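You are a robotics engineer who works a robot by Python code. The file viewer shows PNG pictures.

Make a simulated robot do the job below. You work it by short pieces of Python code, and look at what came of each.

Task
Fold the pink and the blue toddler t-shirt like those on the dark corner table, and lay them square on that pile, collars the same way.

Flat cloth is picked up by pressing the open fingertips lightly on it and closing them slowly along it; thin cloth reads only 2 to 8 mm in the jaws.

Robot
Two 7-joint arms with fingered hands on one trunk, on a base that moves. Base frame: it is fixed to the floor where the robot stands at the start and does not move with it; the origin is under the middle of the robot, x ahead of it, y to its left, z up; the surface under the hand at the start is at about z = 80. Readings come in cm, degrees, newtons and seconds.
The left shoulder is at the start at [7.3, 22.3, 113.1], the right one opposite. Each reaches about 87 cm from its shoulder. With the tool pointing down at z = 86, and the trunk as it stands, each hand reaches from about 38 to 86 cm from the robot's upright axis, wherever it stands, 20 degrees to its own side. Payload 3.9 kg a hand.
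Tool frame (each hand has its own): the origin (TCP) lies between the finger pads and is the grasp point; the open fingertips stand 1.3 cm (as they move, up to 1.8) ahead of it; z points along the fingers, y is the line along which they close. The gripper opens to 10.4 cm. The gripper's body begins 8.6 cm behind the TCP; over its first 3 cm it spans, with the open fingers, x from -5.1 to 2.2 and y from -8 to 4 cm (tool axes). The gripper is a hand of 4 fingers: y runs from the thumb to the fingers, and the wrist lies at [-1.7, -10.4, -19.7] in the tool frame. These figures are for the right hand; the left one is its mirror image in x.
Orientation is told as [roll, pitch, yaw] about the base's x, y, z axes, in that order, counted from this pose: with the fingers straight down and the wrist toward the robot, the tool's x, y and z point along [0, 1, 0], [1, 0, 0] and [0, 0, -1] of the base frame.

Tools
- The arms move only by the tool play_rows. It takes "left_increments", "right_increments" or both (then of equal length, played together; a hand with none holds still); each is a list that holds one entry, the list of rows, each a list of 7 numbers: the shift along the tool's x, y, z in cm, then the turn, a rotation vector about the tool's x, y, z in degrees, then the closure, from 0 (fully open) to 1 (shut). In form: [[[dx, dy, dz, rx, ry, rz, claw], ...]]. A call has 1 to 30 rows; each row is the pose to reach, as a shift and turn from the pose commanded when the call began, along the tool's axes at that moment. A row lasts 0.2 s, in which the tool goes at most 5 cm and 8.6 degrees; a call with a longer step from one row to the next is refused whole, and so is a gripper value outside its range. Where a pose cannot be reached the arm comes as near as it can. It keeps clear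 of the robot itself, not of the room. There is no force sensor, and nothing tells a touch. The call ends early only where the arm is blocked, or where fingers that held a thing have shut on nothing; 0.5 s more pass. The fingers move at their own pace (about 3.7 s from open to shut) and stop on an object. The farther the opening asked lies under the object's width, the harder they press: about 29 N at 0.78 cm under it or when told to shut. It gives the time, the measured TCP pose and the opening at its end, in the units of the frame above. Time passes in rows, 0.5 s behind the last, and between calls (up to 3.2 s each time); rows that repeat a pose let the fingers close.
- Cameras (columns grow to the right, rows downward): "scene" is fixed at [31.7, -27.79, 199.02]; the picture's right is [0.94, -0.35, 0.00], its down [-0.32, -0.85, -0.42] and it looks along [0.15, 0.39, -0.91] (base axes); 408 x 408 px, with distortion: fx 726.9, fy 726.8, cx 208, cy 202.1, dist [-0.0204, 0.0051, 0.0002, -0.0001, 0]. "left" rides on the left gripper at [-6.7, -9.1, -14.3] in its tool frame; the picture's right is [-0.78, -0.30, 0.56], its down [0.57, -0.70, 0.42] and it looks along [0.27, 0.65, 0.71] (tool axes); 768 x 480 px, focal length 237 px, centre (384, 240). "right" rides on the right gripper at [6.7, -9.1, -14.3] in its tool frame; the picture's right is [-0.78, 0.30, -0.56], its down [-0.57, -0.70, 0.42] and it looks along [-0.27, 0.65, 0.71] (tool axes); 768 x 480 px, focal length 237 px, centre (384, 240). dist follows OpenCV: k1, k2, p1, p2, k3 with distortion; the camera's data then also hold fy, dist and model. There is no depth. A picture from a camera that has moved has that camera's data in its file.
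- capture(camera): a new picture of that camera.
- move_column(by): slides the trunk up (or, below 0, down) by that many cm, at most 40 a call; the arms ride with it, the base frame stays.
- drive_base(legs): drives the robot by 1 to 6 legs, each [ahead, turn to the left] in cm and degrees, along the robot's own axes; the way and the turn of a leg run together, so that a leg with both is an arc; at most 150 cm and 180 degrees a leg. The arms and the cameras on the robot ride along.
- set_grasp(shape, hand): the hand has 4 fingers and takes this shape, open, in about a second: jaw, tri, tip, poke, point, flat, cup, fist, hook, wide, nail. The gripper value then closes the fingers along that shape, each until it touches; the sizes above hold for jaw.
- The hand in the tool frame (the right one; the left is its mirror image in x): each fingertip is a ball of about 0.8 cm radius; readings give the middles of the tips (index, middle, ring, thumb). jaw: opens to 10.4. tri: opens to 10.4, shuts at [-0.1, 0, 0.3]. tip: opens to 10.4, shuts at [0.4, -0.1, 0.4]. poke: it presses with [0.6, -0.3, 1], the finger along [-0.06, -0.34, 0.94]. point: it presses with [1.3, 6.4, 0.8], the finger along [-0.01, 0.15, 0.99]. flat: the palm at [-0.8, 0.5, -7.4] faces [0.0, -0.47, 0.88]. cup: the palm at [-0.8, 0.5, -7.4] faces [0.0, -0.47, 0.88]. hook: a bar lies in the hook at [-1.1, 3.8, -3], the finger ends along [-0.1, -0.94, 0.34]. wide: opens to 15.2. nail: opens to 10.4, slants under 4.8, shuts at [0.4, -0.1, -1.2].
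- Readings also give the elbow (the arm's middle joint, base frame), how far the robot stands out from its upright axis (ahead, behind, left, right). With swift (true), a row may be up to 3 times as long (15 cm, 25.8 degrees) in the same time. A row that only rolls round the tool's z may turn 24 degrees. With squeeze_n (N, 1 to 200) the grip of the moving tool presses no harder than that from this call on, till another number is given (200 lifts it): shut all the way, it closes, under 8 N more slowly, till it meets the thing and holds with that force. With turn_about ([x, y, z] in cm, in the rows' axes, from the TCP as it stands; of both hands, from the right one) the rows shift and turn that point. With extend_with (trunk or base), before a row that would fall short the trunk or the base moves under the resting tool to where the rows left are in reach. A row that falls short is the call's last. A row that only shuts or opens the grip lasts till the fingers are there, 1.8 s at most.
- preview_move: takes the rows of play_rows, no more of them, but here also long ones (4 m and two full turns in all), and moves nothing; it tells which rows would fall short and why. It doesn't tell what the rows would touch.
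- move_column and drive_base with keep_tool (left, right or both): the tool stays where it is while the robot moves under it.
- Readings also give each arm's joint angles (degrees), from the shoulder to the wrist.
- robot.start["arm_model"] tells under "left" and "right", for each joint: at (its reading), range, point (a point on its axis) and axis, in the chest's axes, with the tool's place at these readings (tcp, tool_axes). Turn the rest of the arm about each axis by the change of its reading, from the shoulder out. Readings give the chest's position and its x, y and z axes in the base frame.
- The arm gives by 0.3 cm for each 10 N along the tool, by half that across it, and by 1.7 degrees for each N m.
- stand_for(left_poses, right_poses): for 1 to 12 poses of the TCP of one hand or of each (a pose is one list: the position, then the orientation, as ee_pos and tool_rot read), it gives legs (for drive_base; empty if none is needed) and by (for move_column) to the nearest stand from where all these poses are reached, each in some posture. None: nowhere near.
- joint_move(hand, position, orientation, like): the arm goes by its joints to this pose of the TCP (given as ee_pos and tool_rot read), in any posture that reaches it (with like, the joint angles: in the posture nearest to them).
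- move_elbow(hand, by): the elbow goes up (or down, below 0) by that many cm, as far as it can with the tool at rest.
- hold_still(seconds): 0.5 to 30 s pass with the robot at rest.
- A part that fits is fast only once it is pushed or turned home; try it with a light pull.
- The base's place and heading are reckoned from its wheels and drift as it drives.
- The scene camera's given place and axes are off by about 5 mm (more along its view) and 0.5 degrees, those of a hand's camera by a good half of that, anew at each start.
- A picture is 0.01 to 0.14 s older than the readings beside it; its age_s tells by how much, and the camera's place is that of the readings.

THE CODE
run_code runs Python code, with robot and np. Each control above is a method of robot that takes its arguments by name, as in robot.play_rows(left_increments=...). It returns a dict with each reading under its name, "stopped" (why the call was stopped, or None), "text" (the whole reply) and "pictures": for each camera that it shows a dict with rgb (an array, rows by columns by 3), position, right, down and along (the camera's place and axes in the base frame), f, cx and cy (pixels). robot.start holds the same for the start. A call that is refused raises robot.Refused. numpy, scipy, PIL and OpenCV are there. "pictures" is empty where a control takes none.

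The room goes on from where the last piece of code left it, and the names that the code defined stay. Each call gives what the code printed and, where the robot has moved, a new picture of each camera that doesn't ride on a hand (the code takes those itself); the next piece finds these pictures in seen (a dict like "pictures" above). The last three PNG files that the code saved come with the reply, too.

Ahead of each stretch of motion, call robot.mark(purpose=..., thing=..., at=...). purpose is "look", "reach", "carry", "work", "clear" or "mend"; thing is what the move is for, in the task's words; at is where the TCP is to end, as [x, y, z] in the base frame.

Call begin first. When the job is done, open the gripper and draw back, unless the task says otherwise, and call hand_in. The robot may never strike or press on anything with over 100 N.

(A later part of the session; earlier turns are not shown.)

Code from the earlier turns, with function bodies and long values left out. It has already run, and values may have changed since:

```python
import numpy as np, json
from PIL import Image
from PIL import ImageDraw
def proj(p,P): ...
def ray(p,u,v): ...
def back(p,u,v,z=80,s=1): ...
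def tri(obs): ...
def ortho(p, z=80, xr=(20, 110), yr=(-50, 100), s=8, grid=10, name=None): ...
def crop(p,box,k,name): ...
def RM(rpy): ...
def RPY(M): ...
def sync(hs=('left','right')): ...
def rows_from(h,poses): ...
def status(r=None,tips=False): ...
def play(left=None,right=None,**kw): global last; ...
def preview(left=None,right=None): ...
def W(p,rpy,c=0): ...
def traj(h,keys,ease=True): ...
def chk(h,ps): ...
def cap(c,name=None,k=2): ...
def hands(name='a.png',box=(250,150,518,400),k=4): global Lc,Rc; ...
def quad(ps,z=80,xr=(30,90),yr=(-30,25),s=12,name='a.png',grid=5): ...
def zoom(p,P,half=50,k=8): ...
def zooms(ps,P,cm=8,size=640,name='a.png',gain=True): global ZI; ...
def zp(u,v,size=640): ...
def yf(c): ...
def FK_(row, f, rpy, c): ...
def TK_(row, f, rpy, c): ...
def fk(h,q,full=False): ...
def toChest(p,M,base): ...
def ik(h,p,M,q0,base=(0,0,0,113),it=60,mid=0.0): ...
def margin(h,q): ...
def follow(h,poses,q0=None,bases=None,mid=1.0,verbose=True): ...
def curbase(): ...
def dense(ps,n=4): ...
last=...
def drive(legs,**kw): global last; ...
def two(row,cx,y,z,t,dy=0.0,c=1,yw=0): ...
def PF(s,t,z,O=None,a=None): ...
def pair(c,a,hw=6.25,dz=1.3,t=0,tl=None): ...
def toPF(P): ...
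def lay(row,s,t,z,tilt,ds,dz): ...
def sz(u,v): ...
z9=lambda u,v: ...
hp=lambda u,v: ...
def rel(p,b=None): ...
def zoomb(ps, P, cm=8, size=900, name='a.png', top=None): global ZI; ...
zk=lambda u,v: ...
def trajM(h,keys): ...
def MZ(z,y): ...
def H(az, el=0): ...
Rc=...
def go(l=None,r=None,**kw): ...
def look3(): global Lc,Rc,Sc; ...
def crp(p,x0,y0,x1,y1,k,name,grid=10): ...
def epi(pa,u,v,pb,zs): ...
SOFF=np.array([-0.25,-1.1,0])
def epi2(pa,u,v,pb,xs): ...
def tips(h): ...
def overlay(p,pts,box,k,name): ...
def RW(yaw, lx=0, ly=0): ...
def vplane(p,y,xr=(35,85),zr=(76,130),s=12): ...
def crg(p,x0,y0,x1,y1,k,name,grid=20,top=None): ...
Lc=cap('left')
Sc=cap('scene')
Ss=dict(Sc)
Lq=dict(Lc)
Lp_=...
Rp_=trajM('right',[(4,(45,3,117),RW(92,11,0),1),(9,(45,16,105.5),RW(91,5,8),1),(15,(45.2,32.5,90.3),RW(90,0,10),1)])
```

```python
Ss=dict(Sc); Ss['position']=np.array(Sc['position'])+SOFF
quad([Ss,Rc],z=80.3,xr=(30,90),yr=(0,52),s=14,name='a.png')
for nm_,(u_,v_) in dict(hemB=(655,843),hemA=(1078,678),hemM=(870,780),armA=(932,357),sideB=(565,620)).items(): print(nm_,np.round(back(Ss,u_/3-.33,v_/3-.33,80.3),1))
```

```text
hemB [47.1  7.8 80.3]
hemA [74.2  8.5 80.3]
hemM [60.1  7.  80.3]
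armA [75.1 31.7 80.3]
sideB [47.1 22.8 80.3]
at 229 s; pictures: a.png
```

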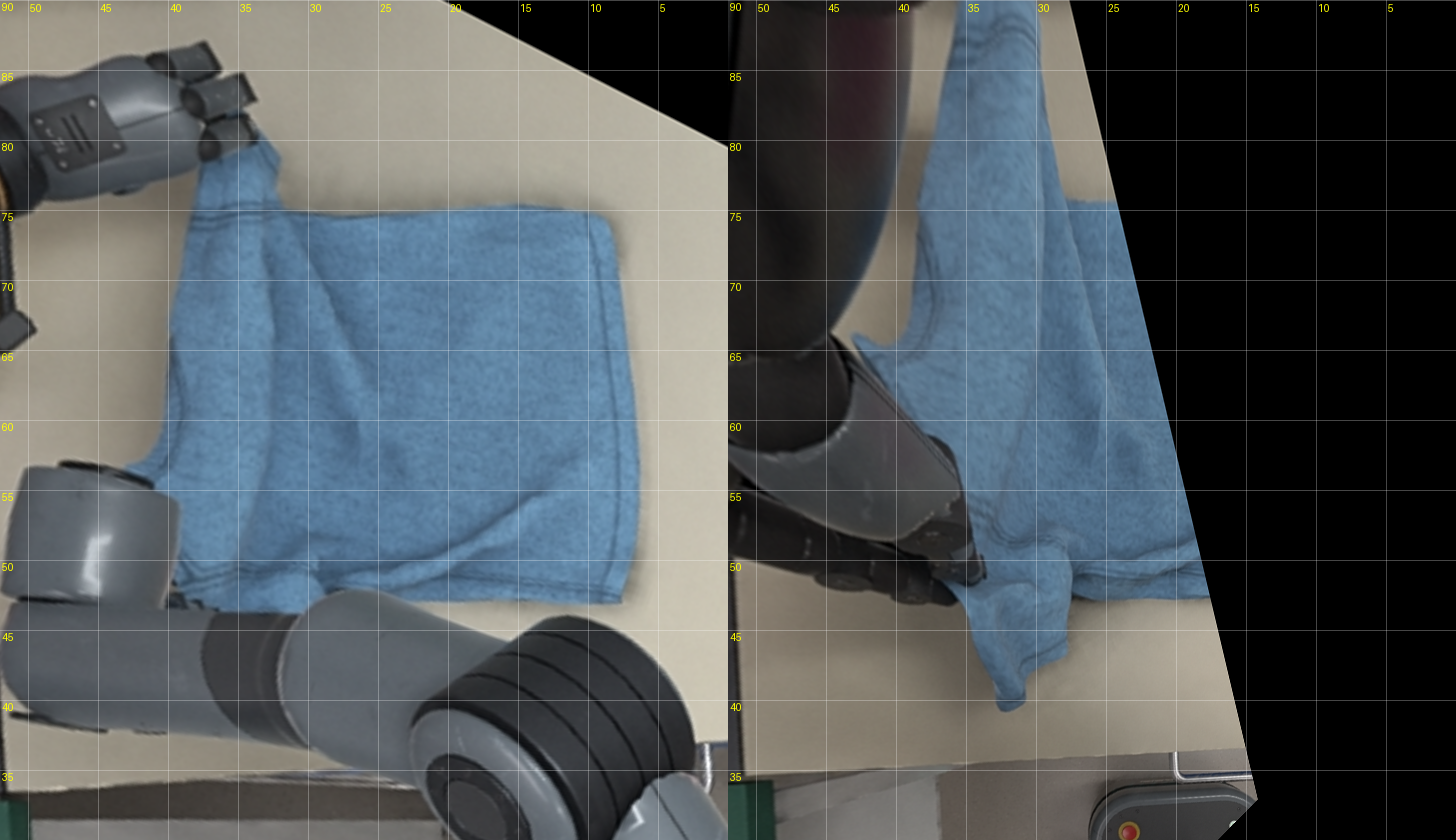

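```python
Lp_=trajM('left',[(7,(78.4,39.3,82.7),RW(-72,33,-3),1)])
Rp_=trajM('right',[(7,(46.2,41.3,82.6),RW(87,5,3),1)])
follow('left',Lp_[-1:]); follow('right',Rp_[-1:])
robot.mark(purpose='work',thing='blue t-shirt, lay it out face down',at=[78.4,39.3,82.7])
go(Lp_,Rp_)
look3()
Ss=dict(Sc); Ss['position']=np.array(Sc['position'])+SOFF
quad([Ss,Rc],z=80.3,xr=(30,90),yr=(0,52),s=14,name='a.png')
```

```text
left [78.4 39.3 82.7] [ 32.  -7. -75.] J [  64.   37.  -44.   31.  110.  -53. -104.] err 0.0 0.0 elb z 107
right [46.2 41.3 82.6] [-5.  3. 87.] J [ 102.   -5. -101.   64.  101.  -30.    4.] err 0.0 0.0 elb z 116
left pos [78.3, 39.32, 82.77] cmd [78.4 39.3 82.7] rot [32.5, -6.8, -74.9] gap 0.65 c 1.0 J [66.6, 39.4, -53.7, 31.8, 119.8, -50.4, -105.5]
right pos [46.07, 41.27, 82.68] cmd [46.2 41.3 82.6] rot [-5.3, 2.9, 87.2] gap 0.0 c 1.0 J [93.1, -3.6, -91.6, 64.9, 86.3, -37.9, 5.7]
t 231.6 stopped None chest [0.53, 5.53, 112.98] base [0.49, 5.77, 3.9]
at 232 s; pictures: scene, b.png, c.png, a.png
```

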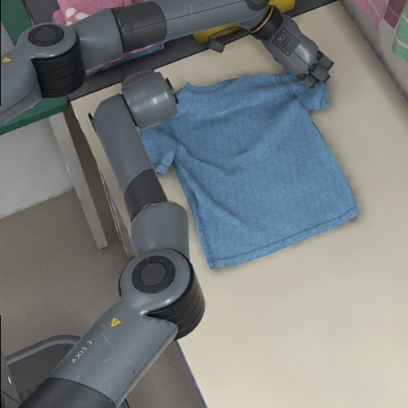

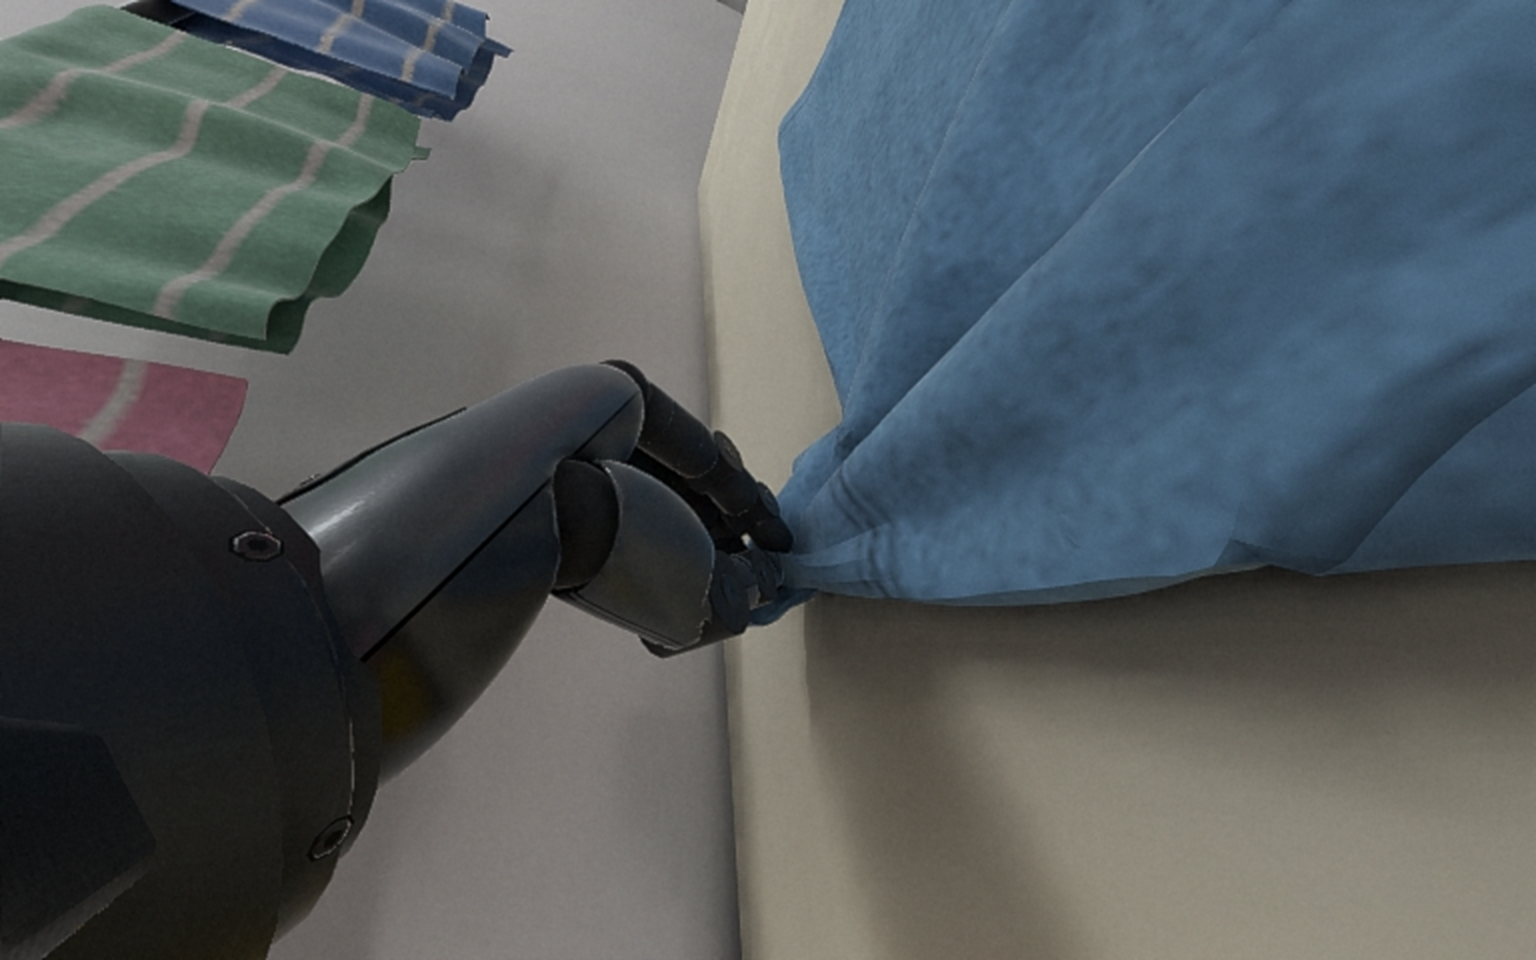

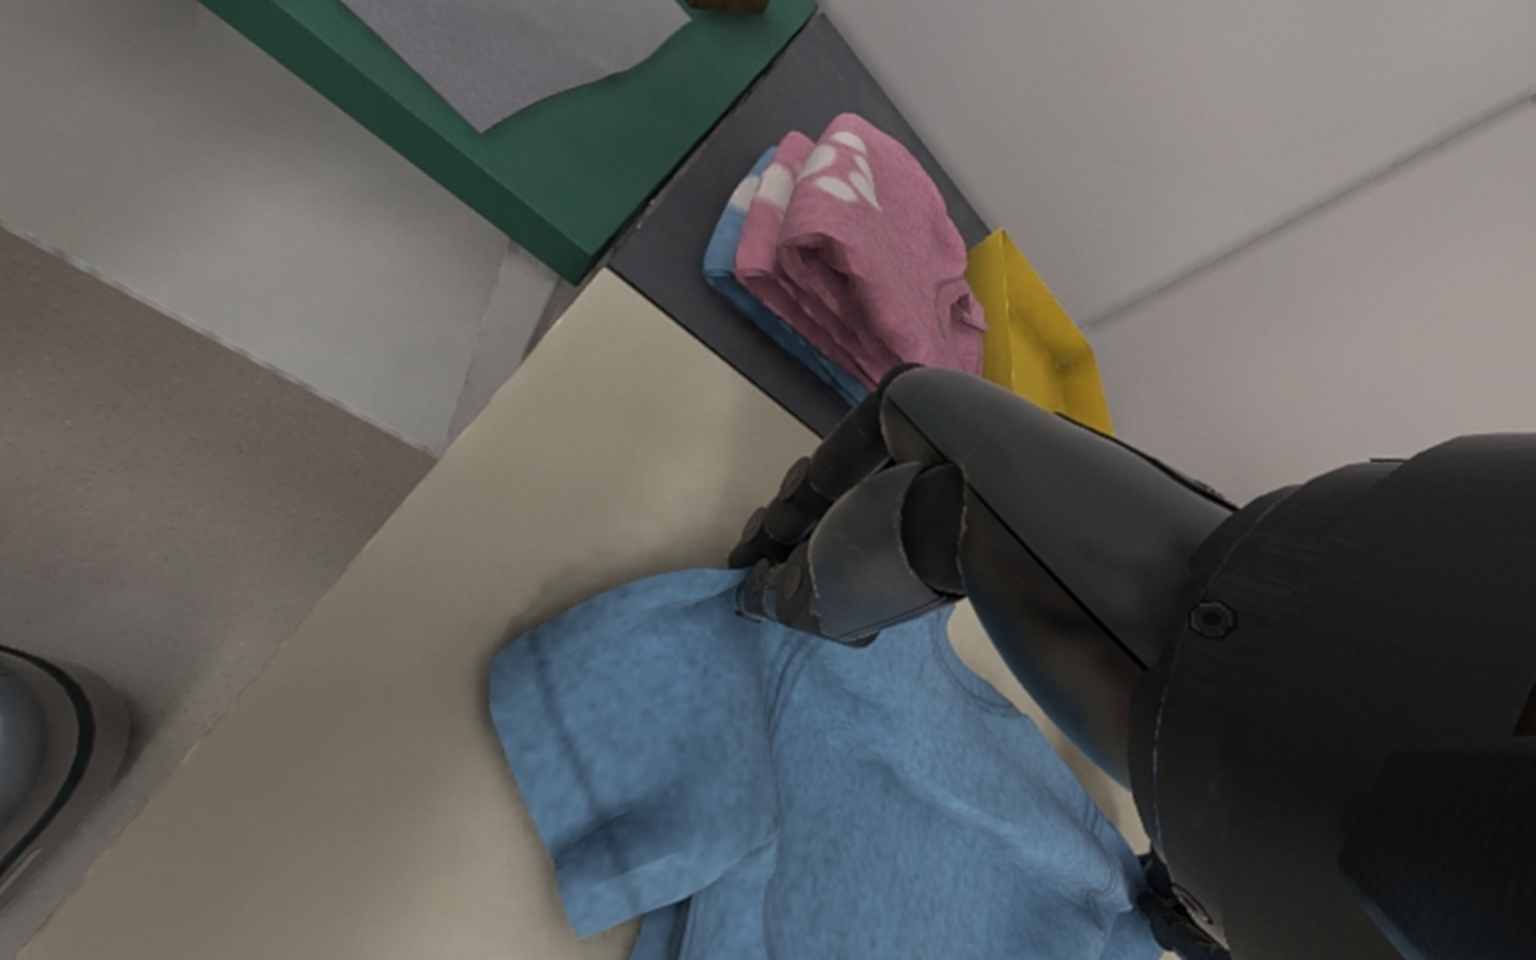

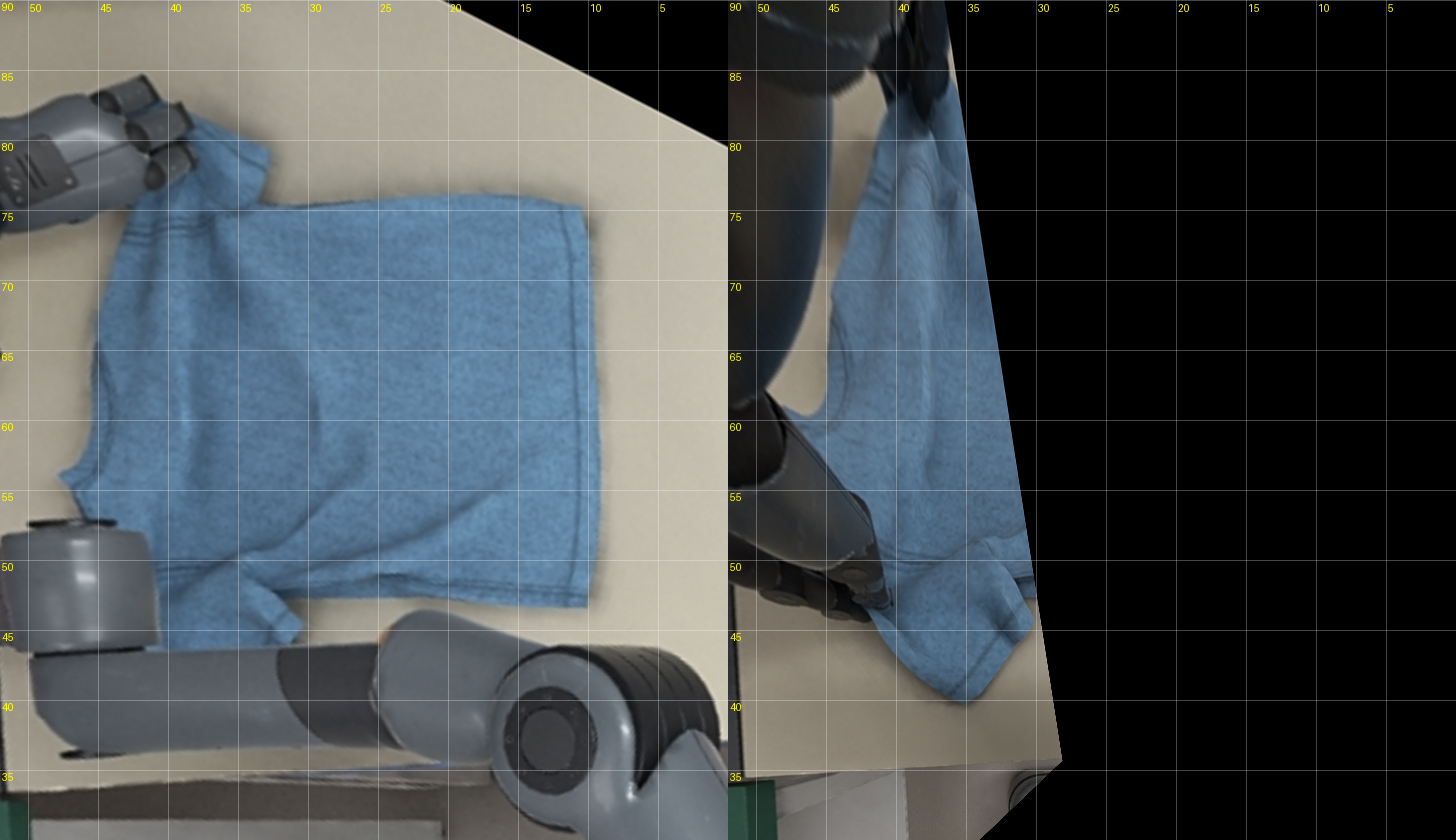

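```python
Lp_=trajM('left',[(2,(78.4,39.4,82.5),RW(-72,33,-3),0.85),(5,(78.3,39.9,82.6),RW(-72,33,-3),0.66),(8,(77.8,40,86.5),RW(-64,31,-3),0.66),(22,(78,37.5,89),RW(-22,22,0),0.72)])
Rp_=trajM('right',[(2,(46.2,41.4,82.4),RW(87,5,3),0.85),(5,(46.2,42.3,82.3),RW(87,5,-2),0.66),(8,(46.6,42.3,86.5),RW(83,5,-2),0.66),(14,(57,29,92),RW(50,3,0),0.7),(22,(72,12,88),RW(2,0,0),0.72)])
print(chk('left',Lp_),chk('right',Rp_))
follow('left',Lp_[4::4]); follow('right',Rp_[4::4])
robot.mark(purpose='reach',thing='blue t-shirt, far cuff and far hem corner',at=[80,37,81])
go(Lp_,Rp_)
look3()
Ss=dict(Sc); Ss['position']=np.array(Sc['position'])+SOFF
Lq=dict(Lc); Lq['cx']=Lc['cx']-4; Lq['cy']=Lc['cy']-3
quad([Ss,Lq,Rc],z=80.3,xr=(33,88),yr=(3,52),s=14,name='a.png')
```

```text
(np.float64(1.79), np.float64(4.21)) (np.float64(3.82), np.float64(7.97))
left [78.3 39.9 82.6] [ 32.  -7. -75.] J [  65.   36.  -41.   29.  108.  -54. -106.] err 0.0 0.0 elb z 107
left [77.8 40.  86.9] [ 28. -11. -65.] J [ 58.  47. -43.  53. 103. -46. -79.] err 0.0 0.0 elb z 106
left [77.9 39.3 88. ] [ 22. -16. -50.] J [ 56.  51. -47.  63.  94. -36. -52.] err 0.0 0.0 elb z 106
left [77.9 38.2 88.7] [ 14. -20. -34.] J [ 56.  54. -54.  71.  77. -28. -16.] err 0.0 0.0 elb z 107
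left [78.  37.5 89. ] [  9. -20. -24.] J [ 55.  54. -56.  73.  63. -27.   6.] err 0.0 0.0 elb z 106
right [46.2 42.3 82.3] [-5. -2. 87.] J [ 89.  -3. -90.  66.  80. -34.   7.] err 0.0 0.0 elb z 111
right [47.3 41.6 87.7] [-4. -3. 80.] J [ 92.   2. -87.  72.  75. -39.  20.] err 0.0 0.0 elb z 113
right [55.  31.5 91.8] [-3. -2. 56.] J [ 91.  20. -86.  87.  63. -48.  45.] err 0.0 0.0 elb z 115
right [63.9 21.1 90.7] [-1. -1. 28.] J [ 86.  29. -85.  87.  55. -57.  64.] err 0.0 0.0 elb z 114
right [71.6 12.5 88.2] [-0. -0.  3.] J [ 82.  29. -84.  75.  53. -63.  75.] err 0.0 0.0 elb z 112
left pos [77.95, 37.46, 89.1] cmd [78.  37.5 89. ] rot [8.6, -20.5, -23.7] gap 2.85 c 0.72 J [100.8, 51.4, -131.1, 72.6, 123.7, 4.9, -3.5]
right pos [71.87, 11.99, 88.09] cmd [72. 12. 88.] rot [-0.1, 0.1, 2.2] gap 2.93 c 0.72 J [89.2, 29.8, -94.5, 74.9, 59.9, -57.9, 80.0]
t 237.1 stopped None chest [0.53, 5.49, 112.94] base [0.49, 5.77, 3.9]
at 237 s; pictures: scene, b.png, c.png, a.png
```

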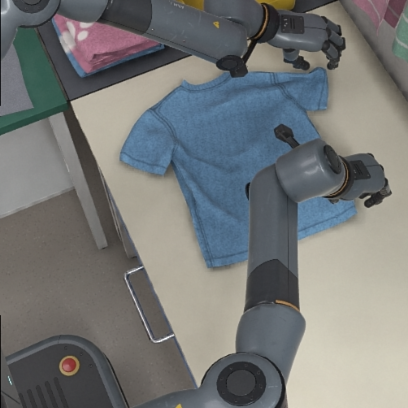

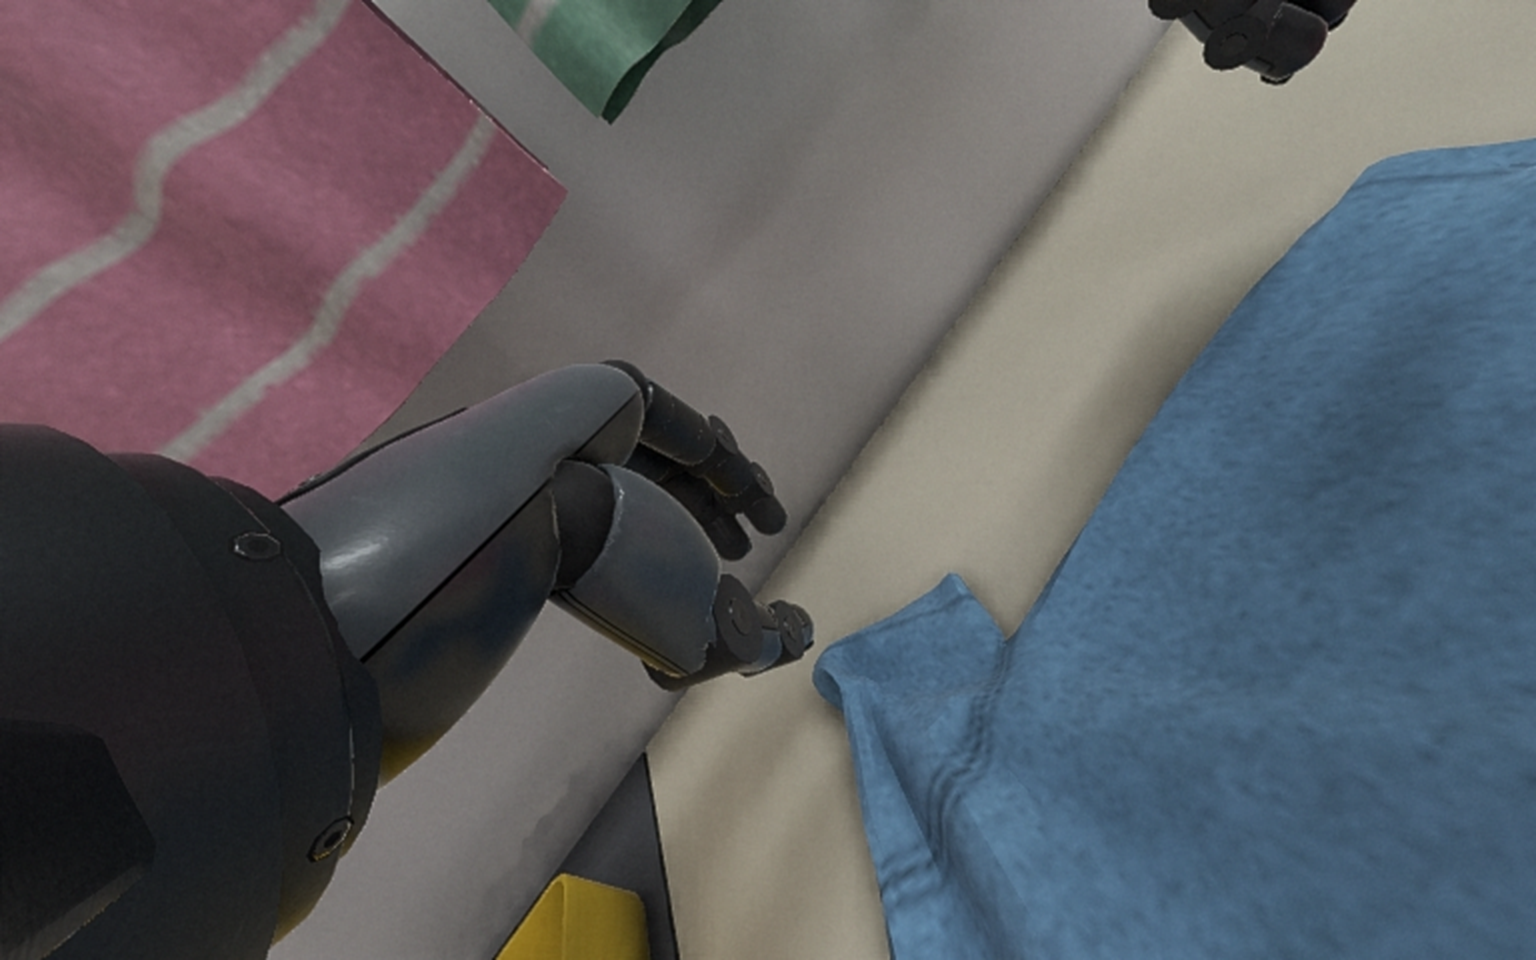

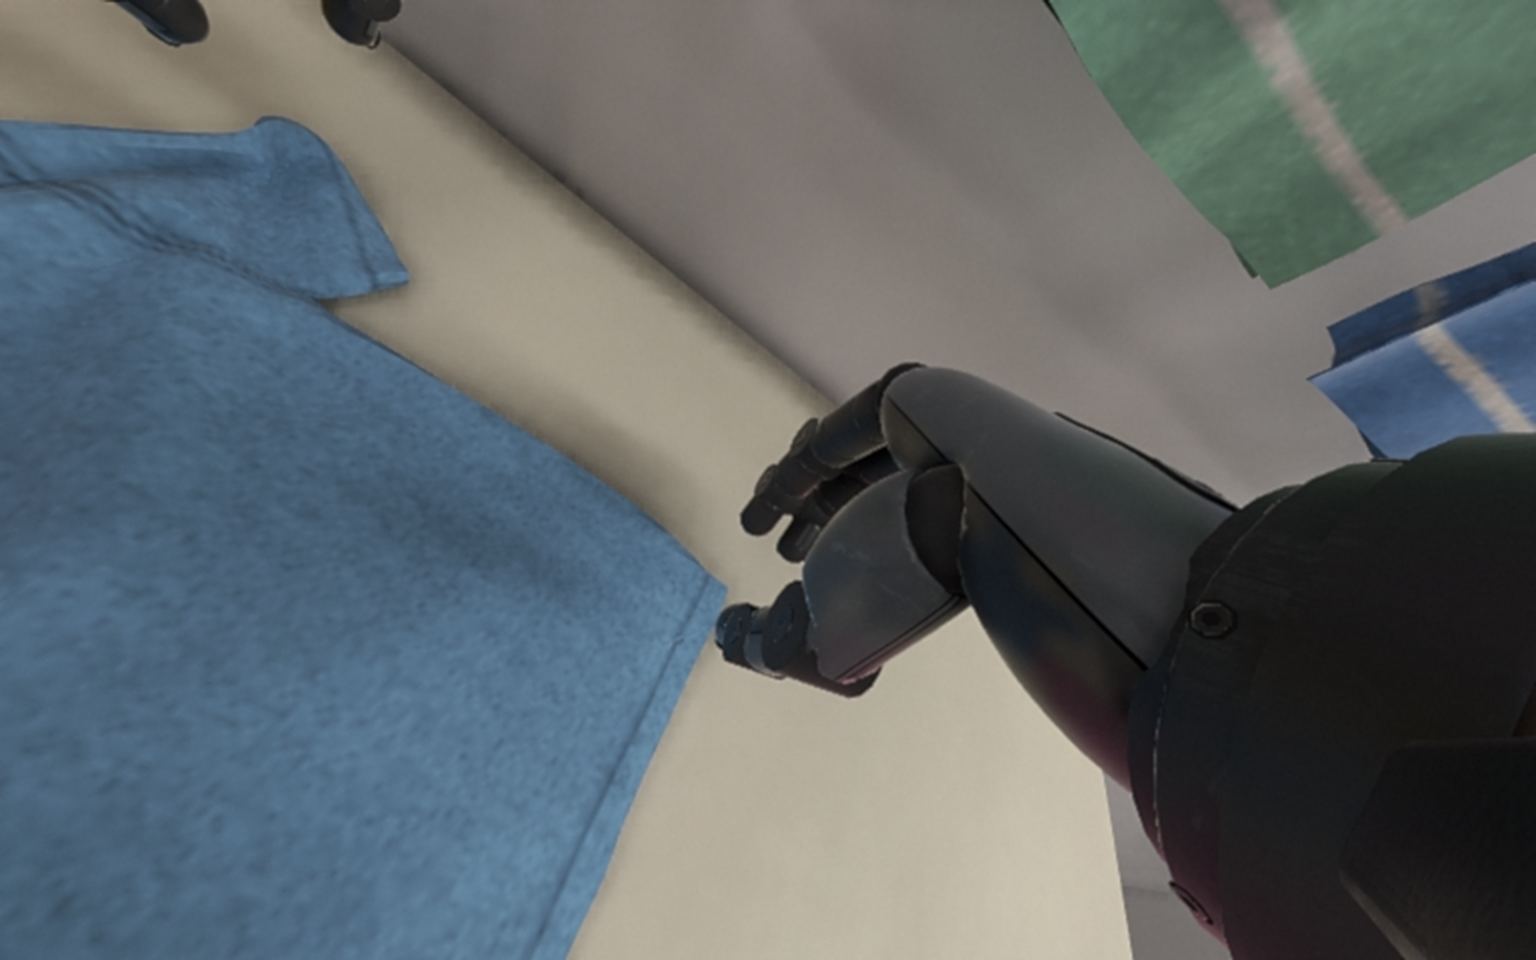

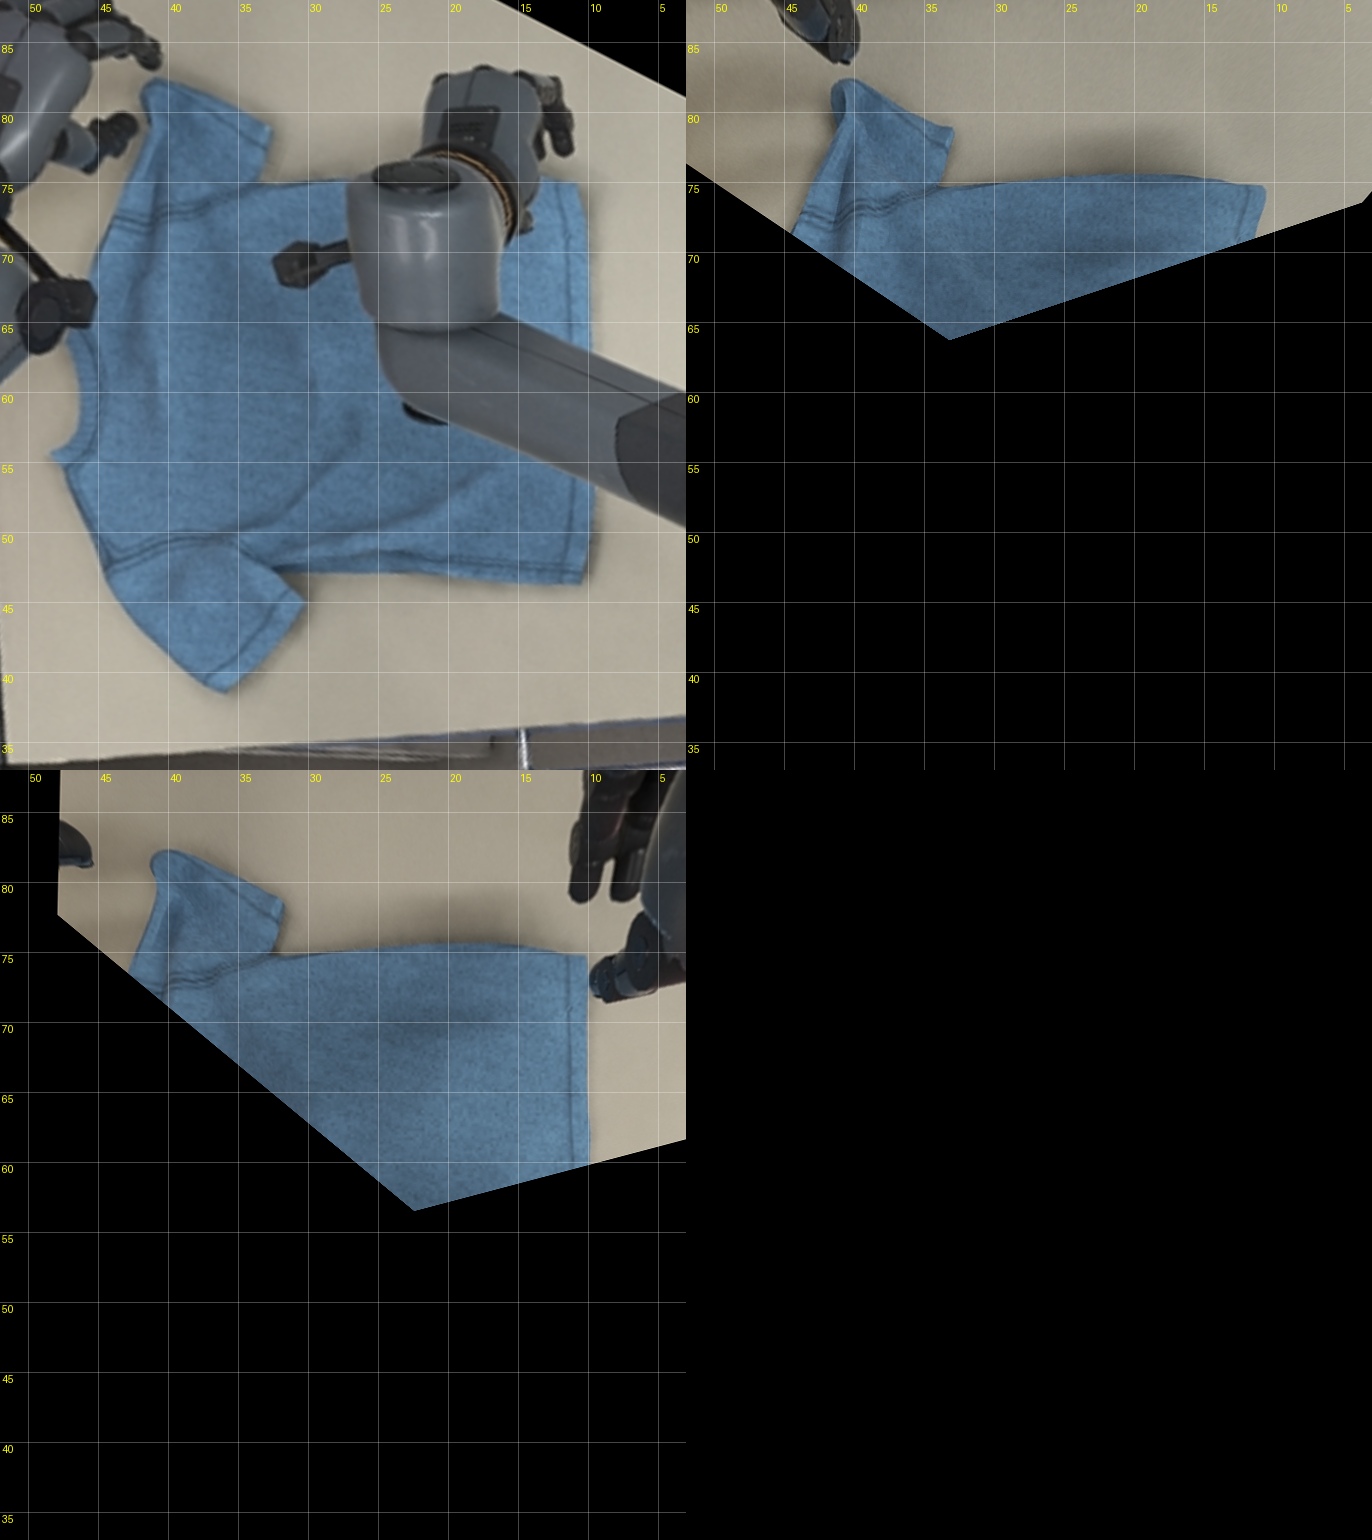

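```python
print(curbase())
b3=(0.49+3*np.cos(np.radians(3.9)),5.77+3*np.sin(np.radians(3.9)),3.9,113)
def ikp(h,p,M,b,q0=None):
    q_,ep_,er_=ik(h,np.array(p,float),M,np.array(q0 if q0 is not None else last[h+'_joint angles'],float),base=b,it=150,mid=0.3)
    print(h,p,np.round(q_),round(float(ep_),2),round(float(er_),2)); return q_
ikp('left',(79.4,38.6,80.8),RW(-20),b3); ikp('left',(42.3,34.7,80.8),RW(42),b3)
ikp('left',(58,38.6,83),RW(15,25),b3);ikp('right',(72.8,12.5,80.8),RW(0),b3); ikp('right',(48.3,12.5,80.8),RW(0),b3)
print(robot.start['arm_model']['left']['range'])
crg(Lc,395,270,540,480,6,'a.png'); crg(Rc,60,40,230,180,7,'b.png')
```

```text
(0.53, 5.49, np.float64(4.037038213433981), 112.94)
left (79.4, 38.6, 80.8) [ 77.  43. -92.  45. 113. -35. -14.] 0.0 0.0
left (42.3, 34.7, 80.8) [ -19.   -4.    5.  143.  163.   91. -159.] 0.11 0.21
left (58, 38.6, 83) [ 136.   37. -146.  122.  163.   69.   11.] 34.4 47.1
right (72.8, 12.5, 80.8) [ 82.  27. -97.  75.  51. -56.  89.] 0.0 0.0
right (48.3, 12.5, 80.8) [  80.   38. -102.  125.   35.  -83.  120.] 0.0 0.0
[[-66.0, 170.0], [-23.0, 147.0], [-147.0, 147.0], [2.0, 144.0], [-164.0, 164.0], [-115.0, 115.0], [-172.0, 172.0]]
at 237 s; pictures: a.png, b.png
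```

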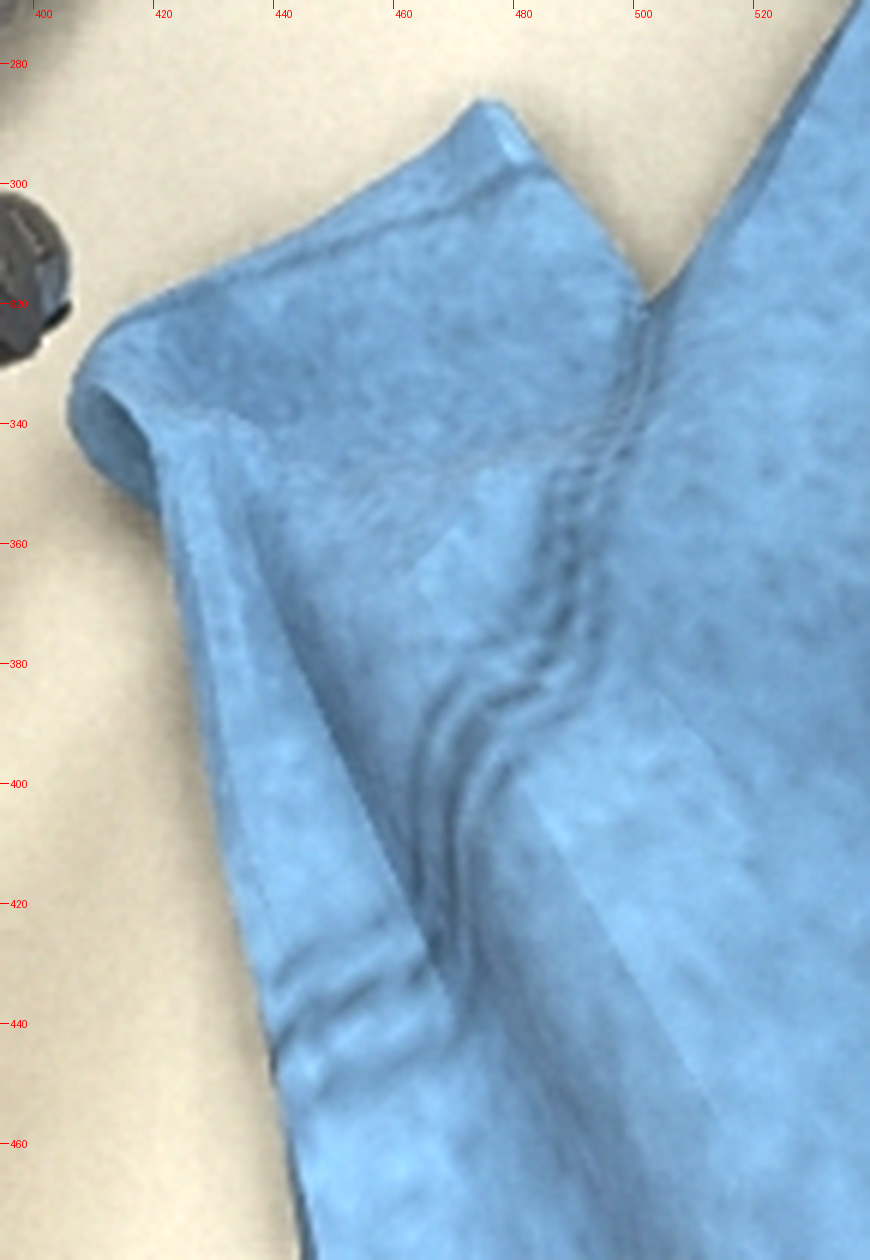

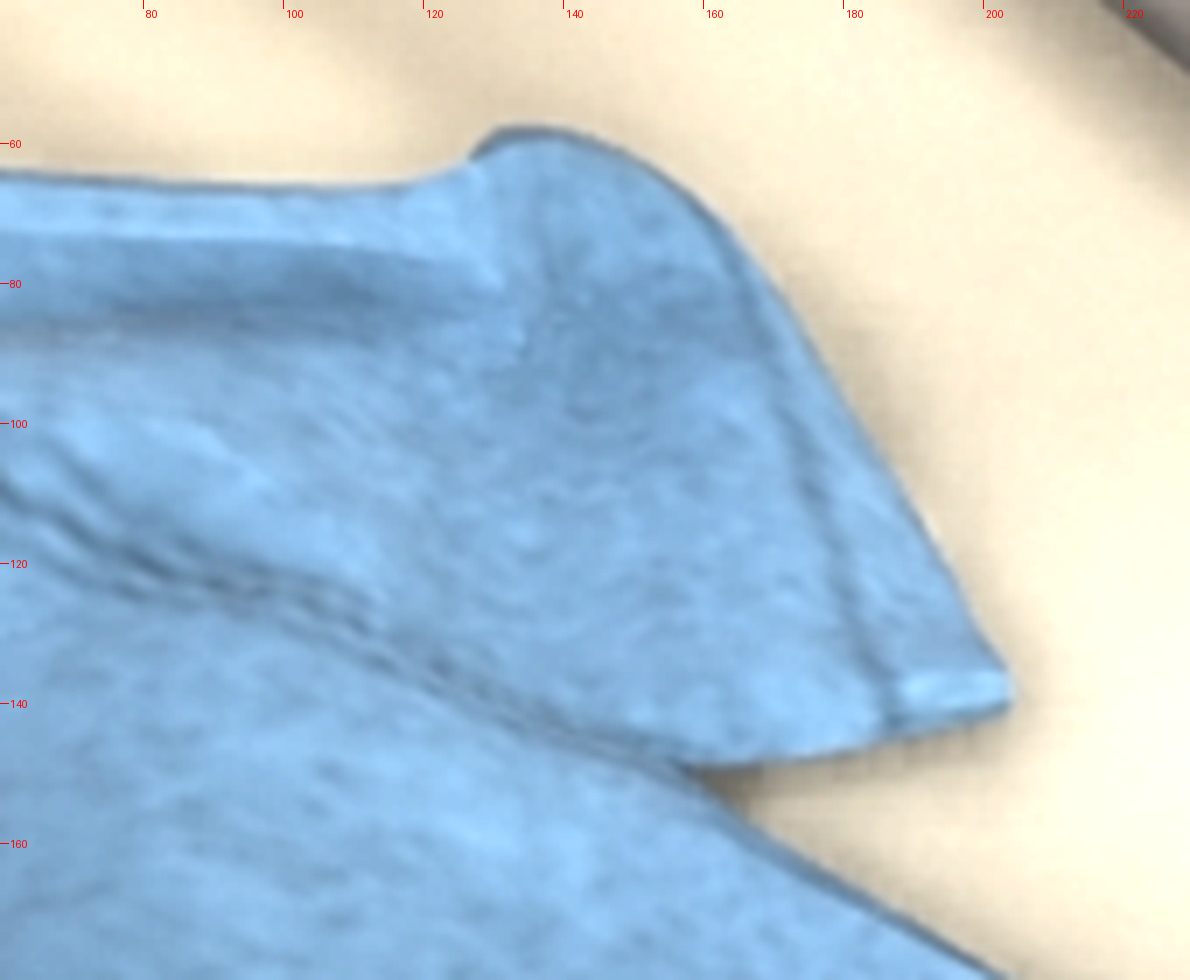

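```python
robot.mark(purpose='reach',thing='blue t-shirt, far cuff and far hem corner',at=[78.8,37.2,80.8])
drive([[3,0]],keep_tool='both')
Lp_=trajM('left',[(6,(78.8,37.2,82.6),RW(-24),0.72)])
Rp_=trajM('right',[(6,(73.2,12.3,82.6),RW(0),0.78)])
follow('left',Lp_); 
go(Lp_,Rp_)
look3()
Ss=dict(Sc); Ss['position']=np.array(Sc['position'])+SOFF
Lq=dict(Lc); Lq['cx']=Lc['cx']-4; Lq['cy']=Lc['cy']-3
def otips(p,h,xr,yr,s=36,z=80.2):
    a=ortho(p,z=z,xr=xr,yr=yr,s=s,grid=2); d=ImageDraw.Draw(a)
    for P_ in tips(h):
        X_,Y_=(yr[1]-P_[1])*s,(xr[1]-P_[0])*s; d.ellipse([X_-.8*s,Y_-.8*s,X_+.8*s,Y_+.8*s],outline=(255,0,0))
    return a
def side(ims,name):
    im=Image.new('RGB',(sum(a_.width for a_ in ims),max(a_.height for a_ in ims))); x_=0
    for a_ in ims: im.paste(a_,(x_,0)); x_+=a_.width
    im.save(name)
side([otips(Lq,'left',(68,86),(28,46)),otips(Rc,'right',(64,82),(4,22))],'a.png')
```

```text
left pos [77.94, 37.53, 89.04] cmd [77.94 37.53 89.04] rot [8.6, -20.5, -23.8] gap 2.85 c 0.72 J [108.3, 51.7, -141.1, 81.6, 132.5, 11.2, -7.0]
right pos [71.92, 12.01, 88.08] cmd [71.92 12.01 88.08] rot [-0.2, 0.1, 2.2] gap 2.93 c 0.72 J [89.7, 34.0, -95.4, 84.4, 57.1, -59.9, 85.7]
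t 238.7 stopped None chest [3.52, 5.75, 113.03] base [3.45, 5.63, 4.0]
left [78.  37.5 88.6] [  8. -19. -24.] J [ 105.   53. -135.   79.  136.    6.  -14.] err 0.0 0.0 elb z 124
left [78.2 37.4 87.4] [  6. -15. -24.] J [ 102.   53. -131.   77.  123.    1.   -3.] err 0.0 0.0 elb z 123
left [78.4 37.4 85.8] [  4. -10. -24.] J [  84.   58. -103.   72.   99.  -17.    4.] err 0.0 0.0 elb z 117
left [78.6 37.3 84.3] [  2.  -5. -24.] J [ 76.  54. -89.  64. 100. -29.  -5.] err 0.0 0.0 elb z 113
left [78.7 37.2 83.1] [  1.  -2. -24.] J [ 73.  48. -80.  56. 100. -38. -11.] err 0.0 0.0 elb z 111
left [78.8 37.2 82.6] [ -0.   0. -24.] J [ 71.  45. -75.  52.  97. -42. -13.] err 0.0 0.0 elb z 110
left pos [78.8, 37.18, 82.65] cmd [78.8 37.2 82.6] rot [0.1, 0.0, -24.0] gap 2.85 c 0.72 J [82.8, 44.8, -100.0, 49.4, 122.7, -34.0, -18.9]
right pos [73.19, 12.32, 82.67] cmd [73.2 12.3 82.6] rot [0.2, 0.1, 0.1] gap 2.32 c 0.78 J [84.5, 28.2, -97.0, 75.8, 53.2, -56.7, 87.8]
t 240.6 stopped None chest [3.48, 5.75, 113.03] base [3.45, 5.63, 4.0]
at 241 s; pictures: scene, b.png, c.png, a.png
```

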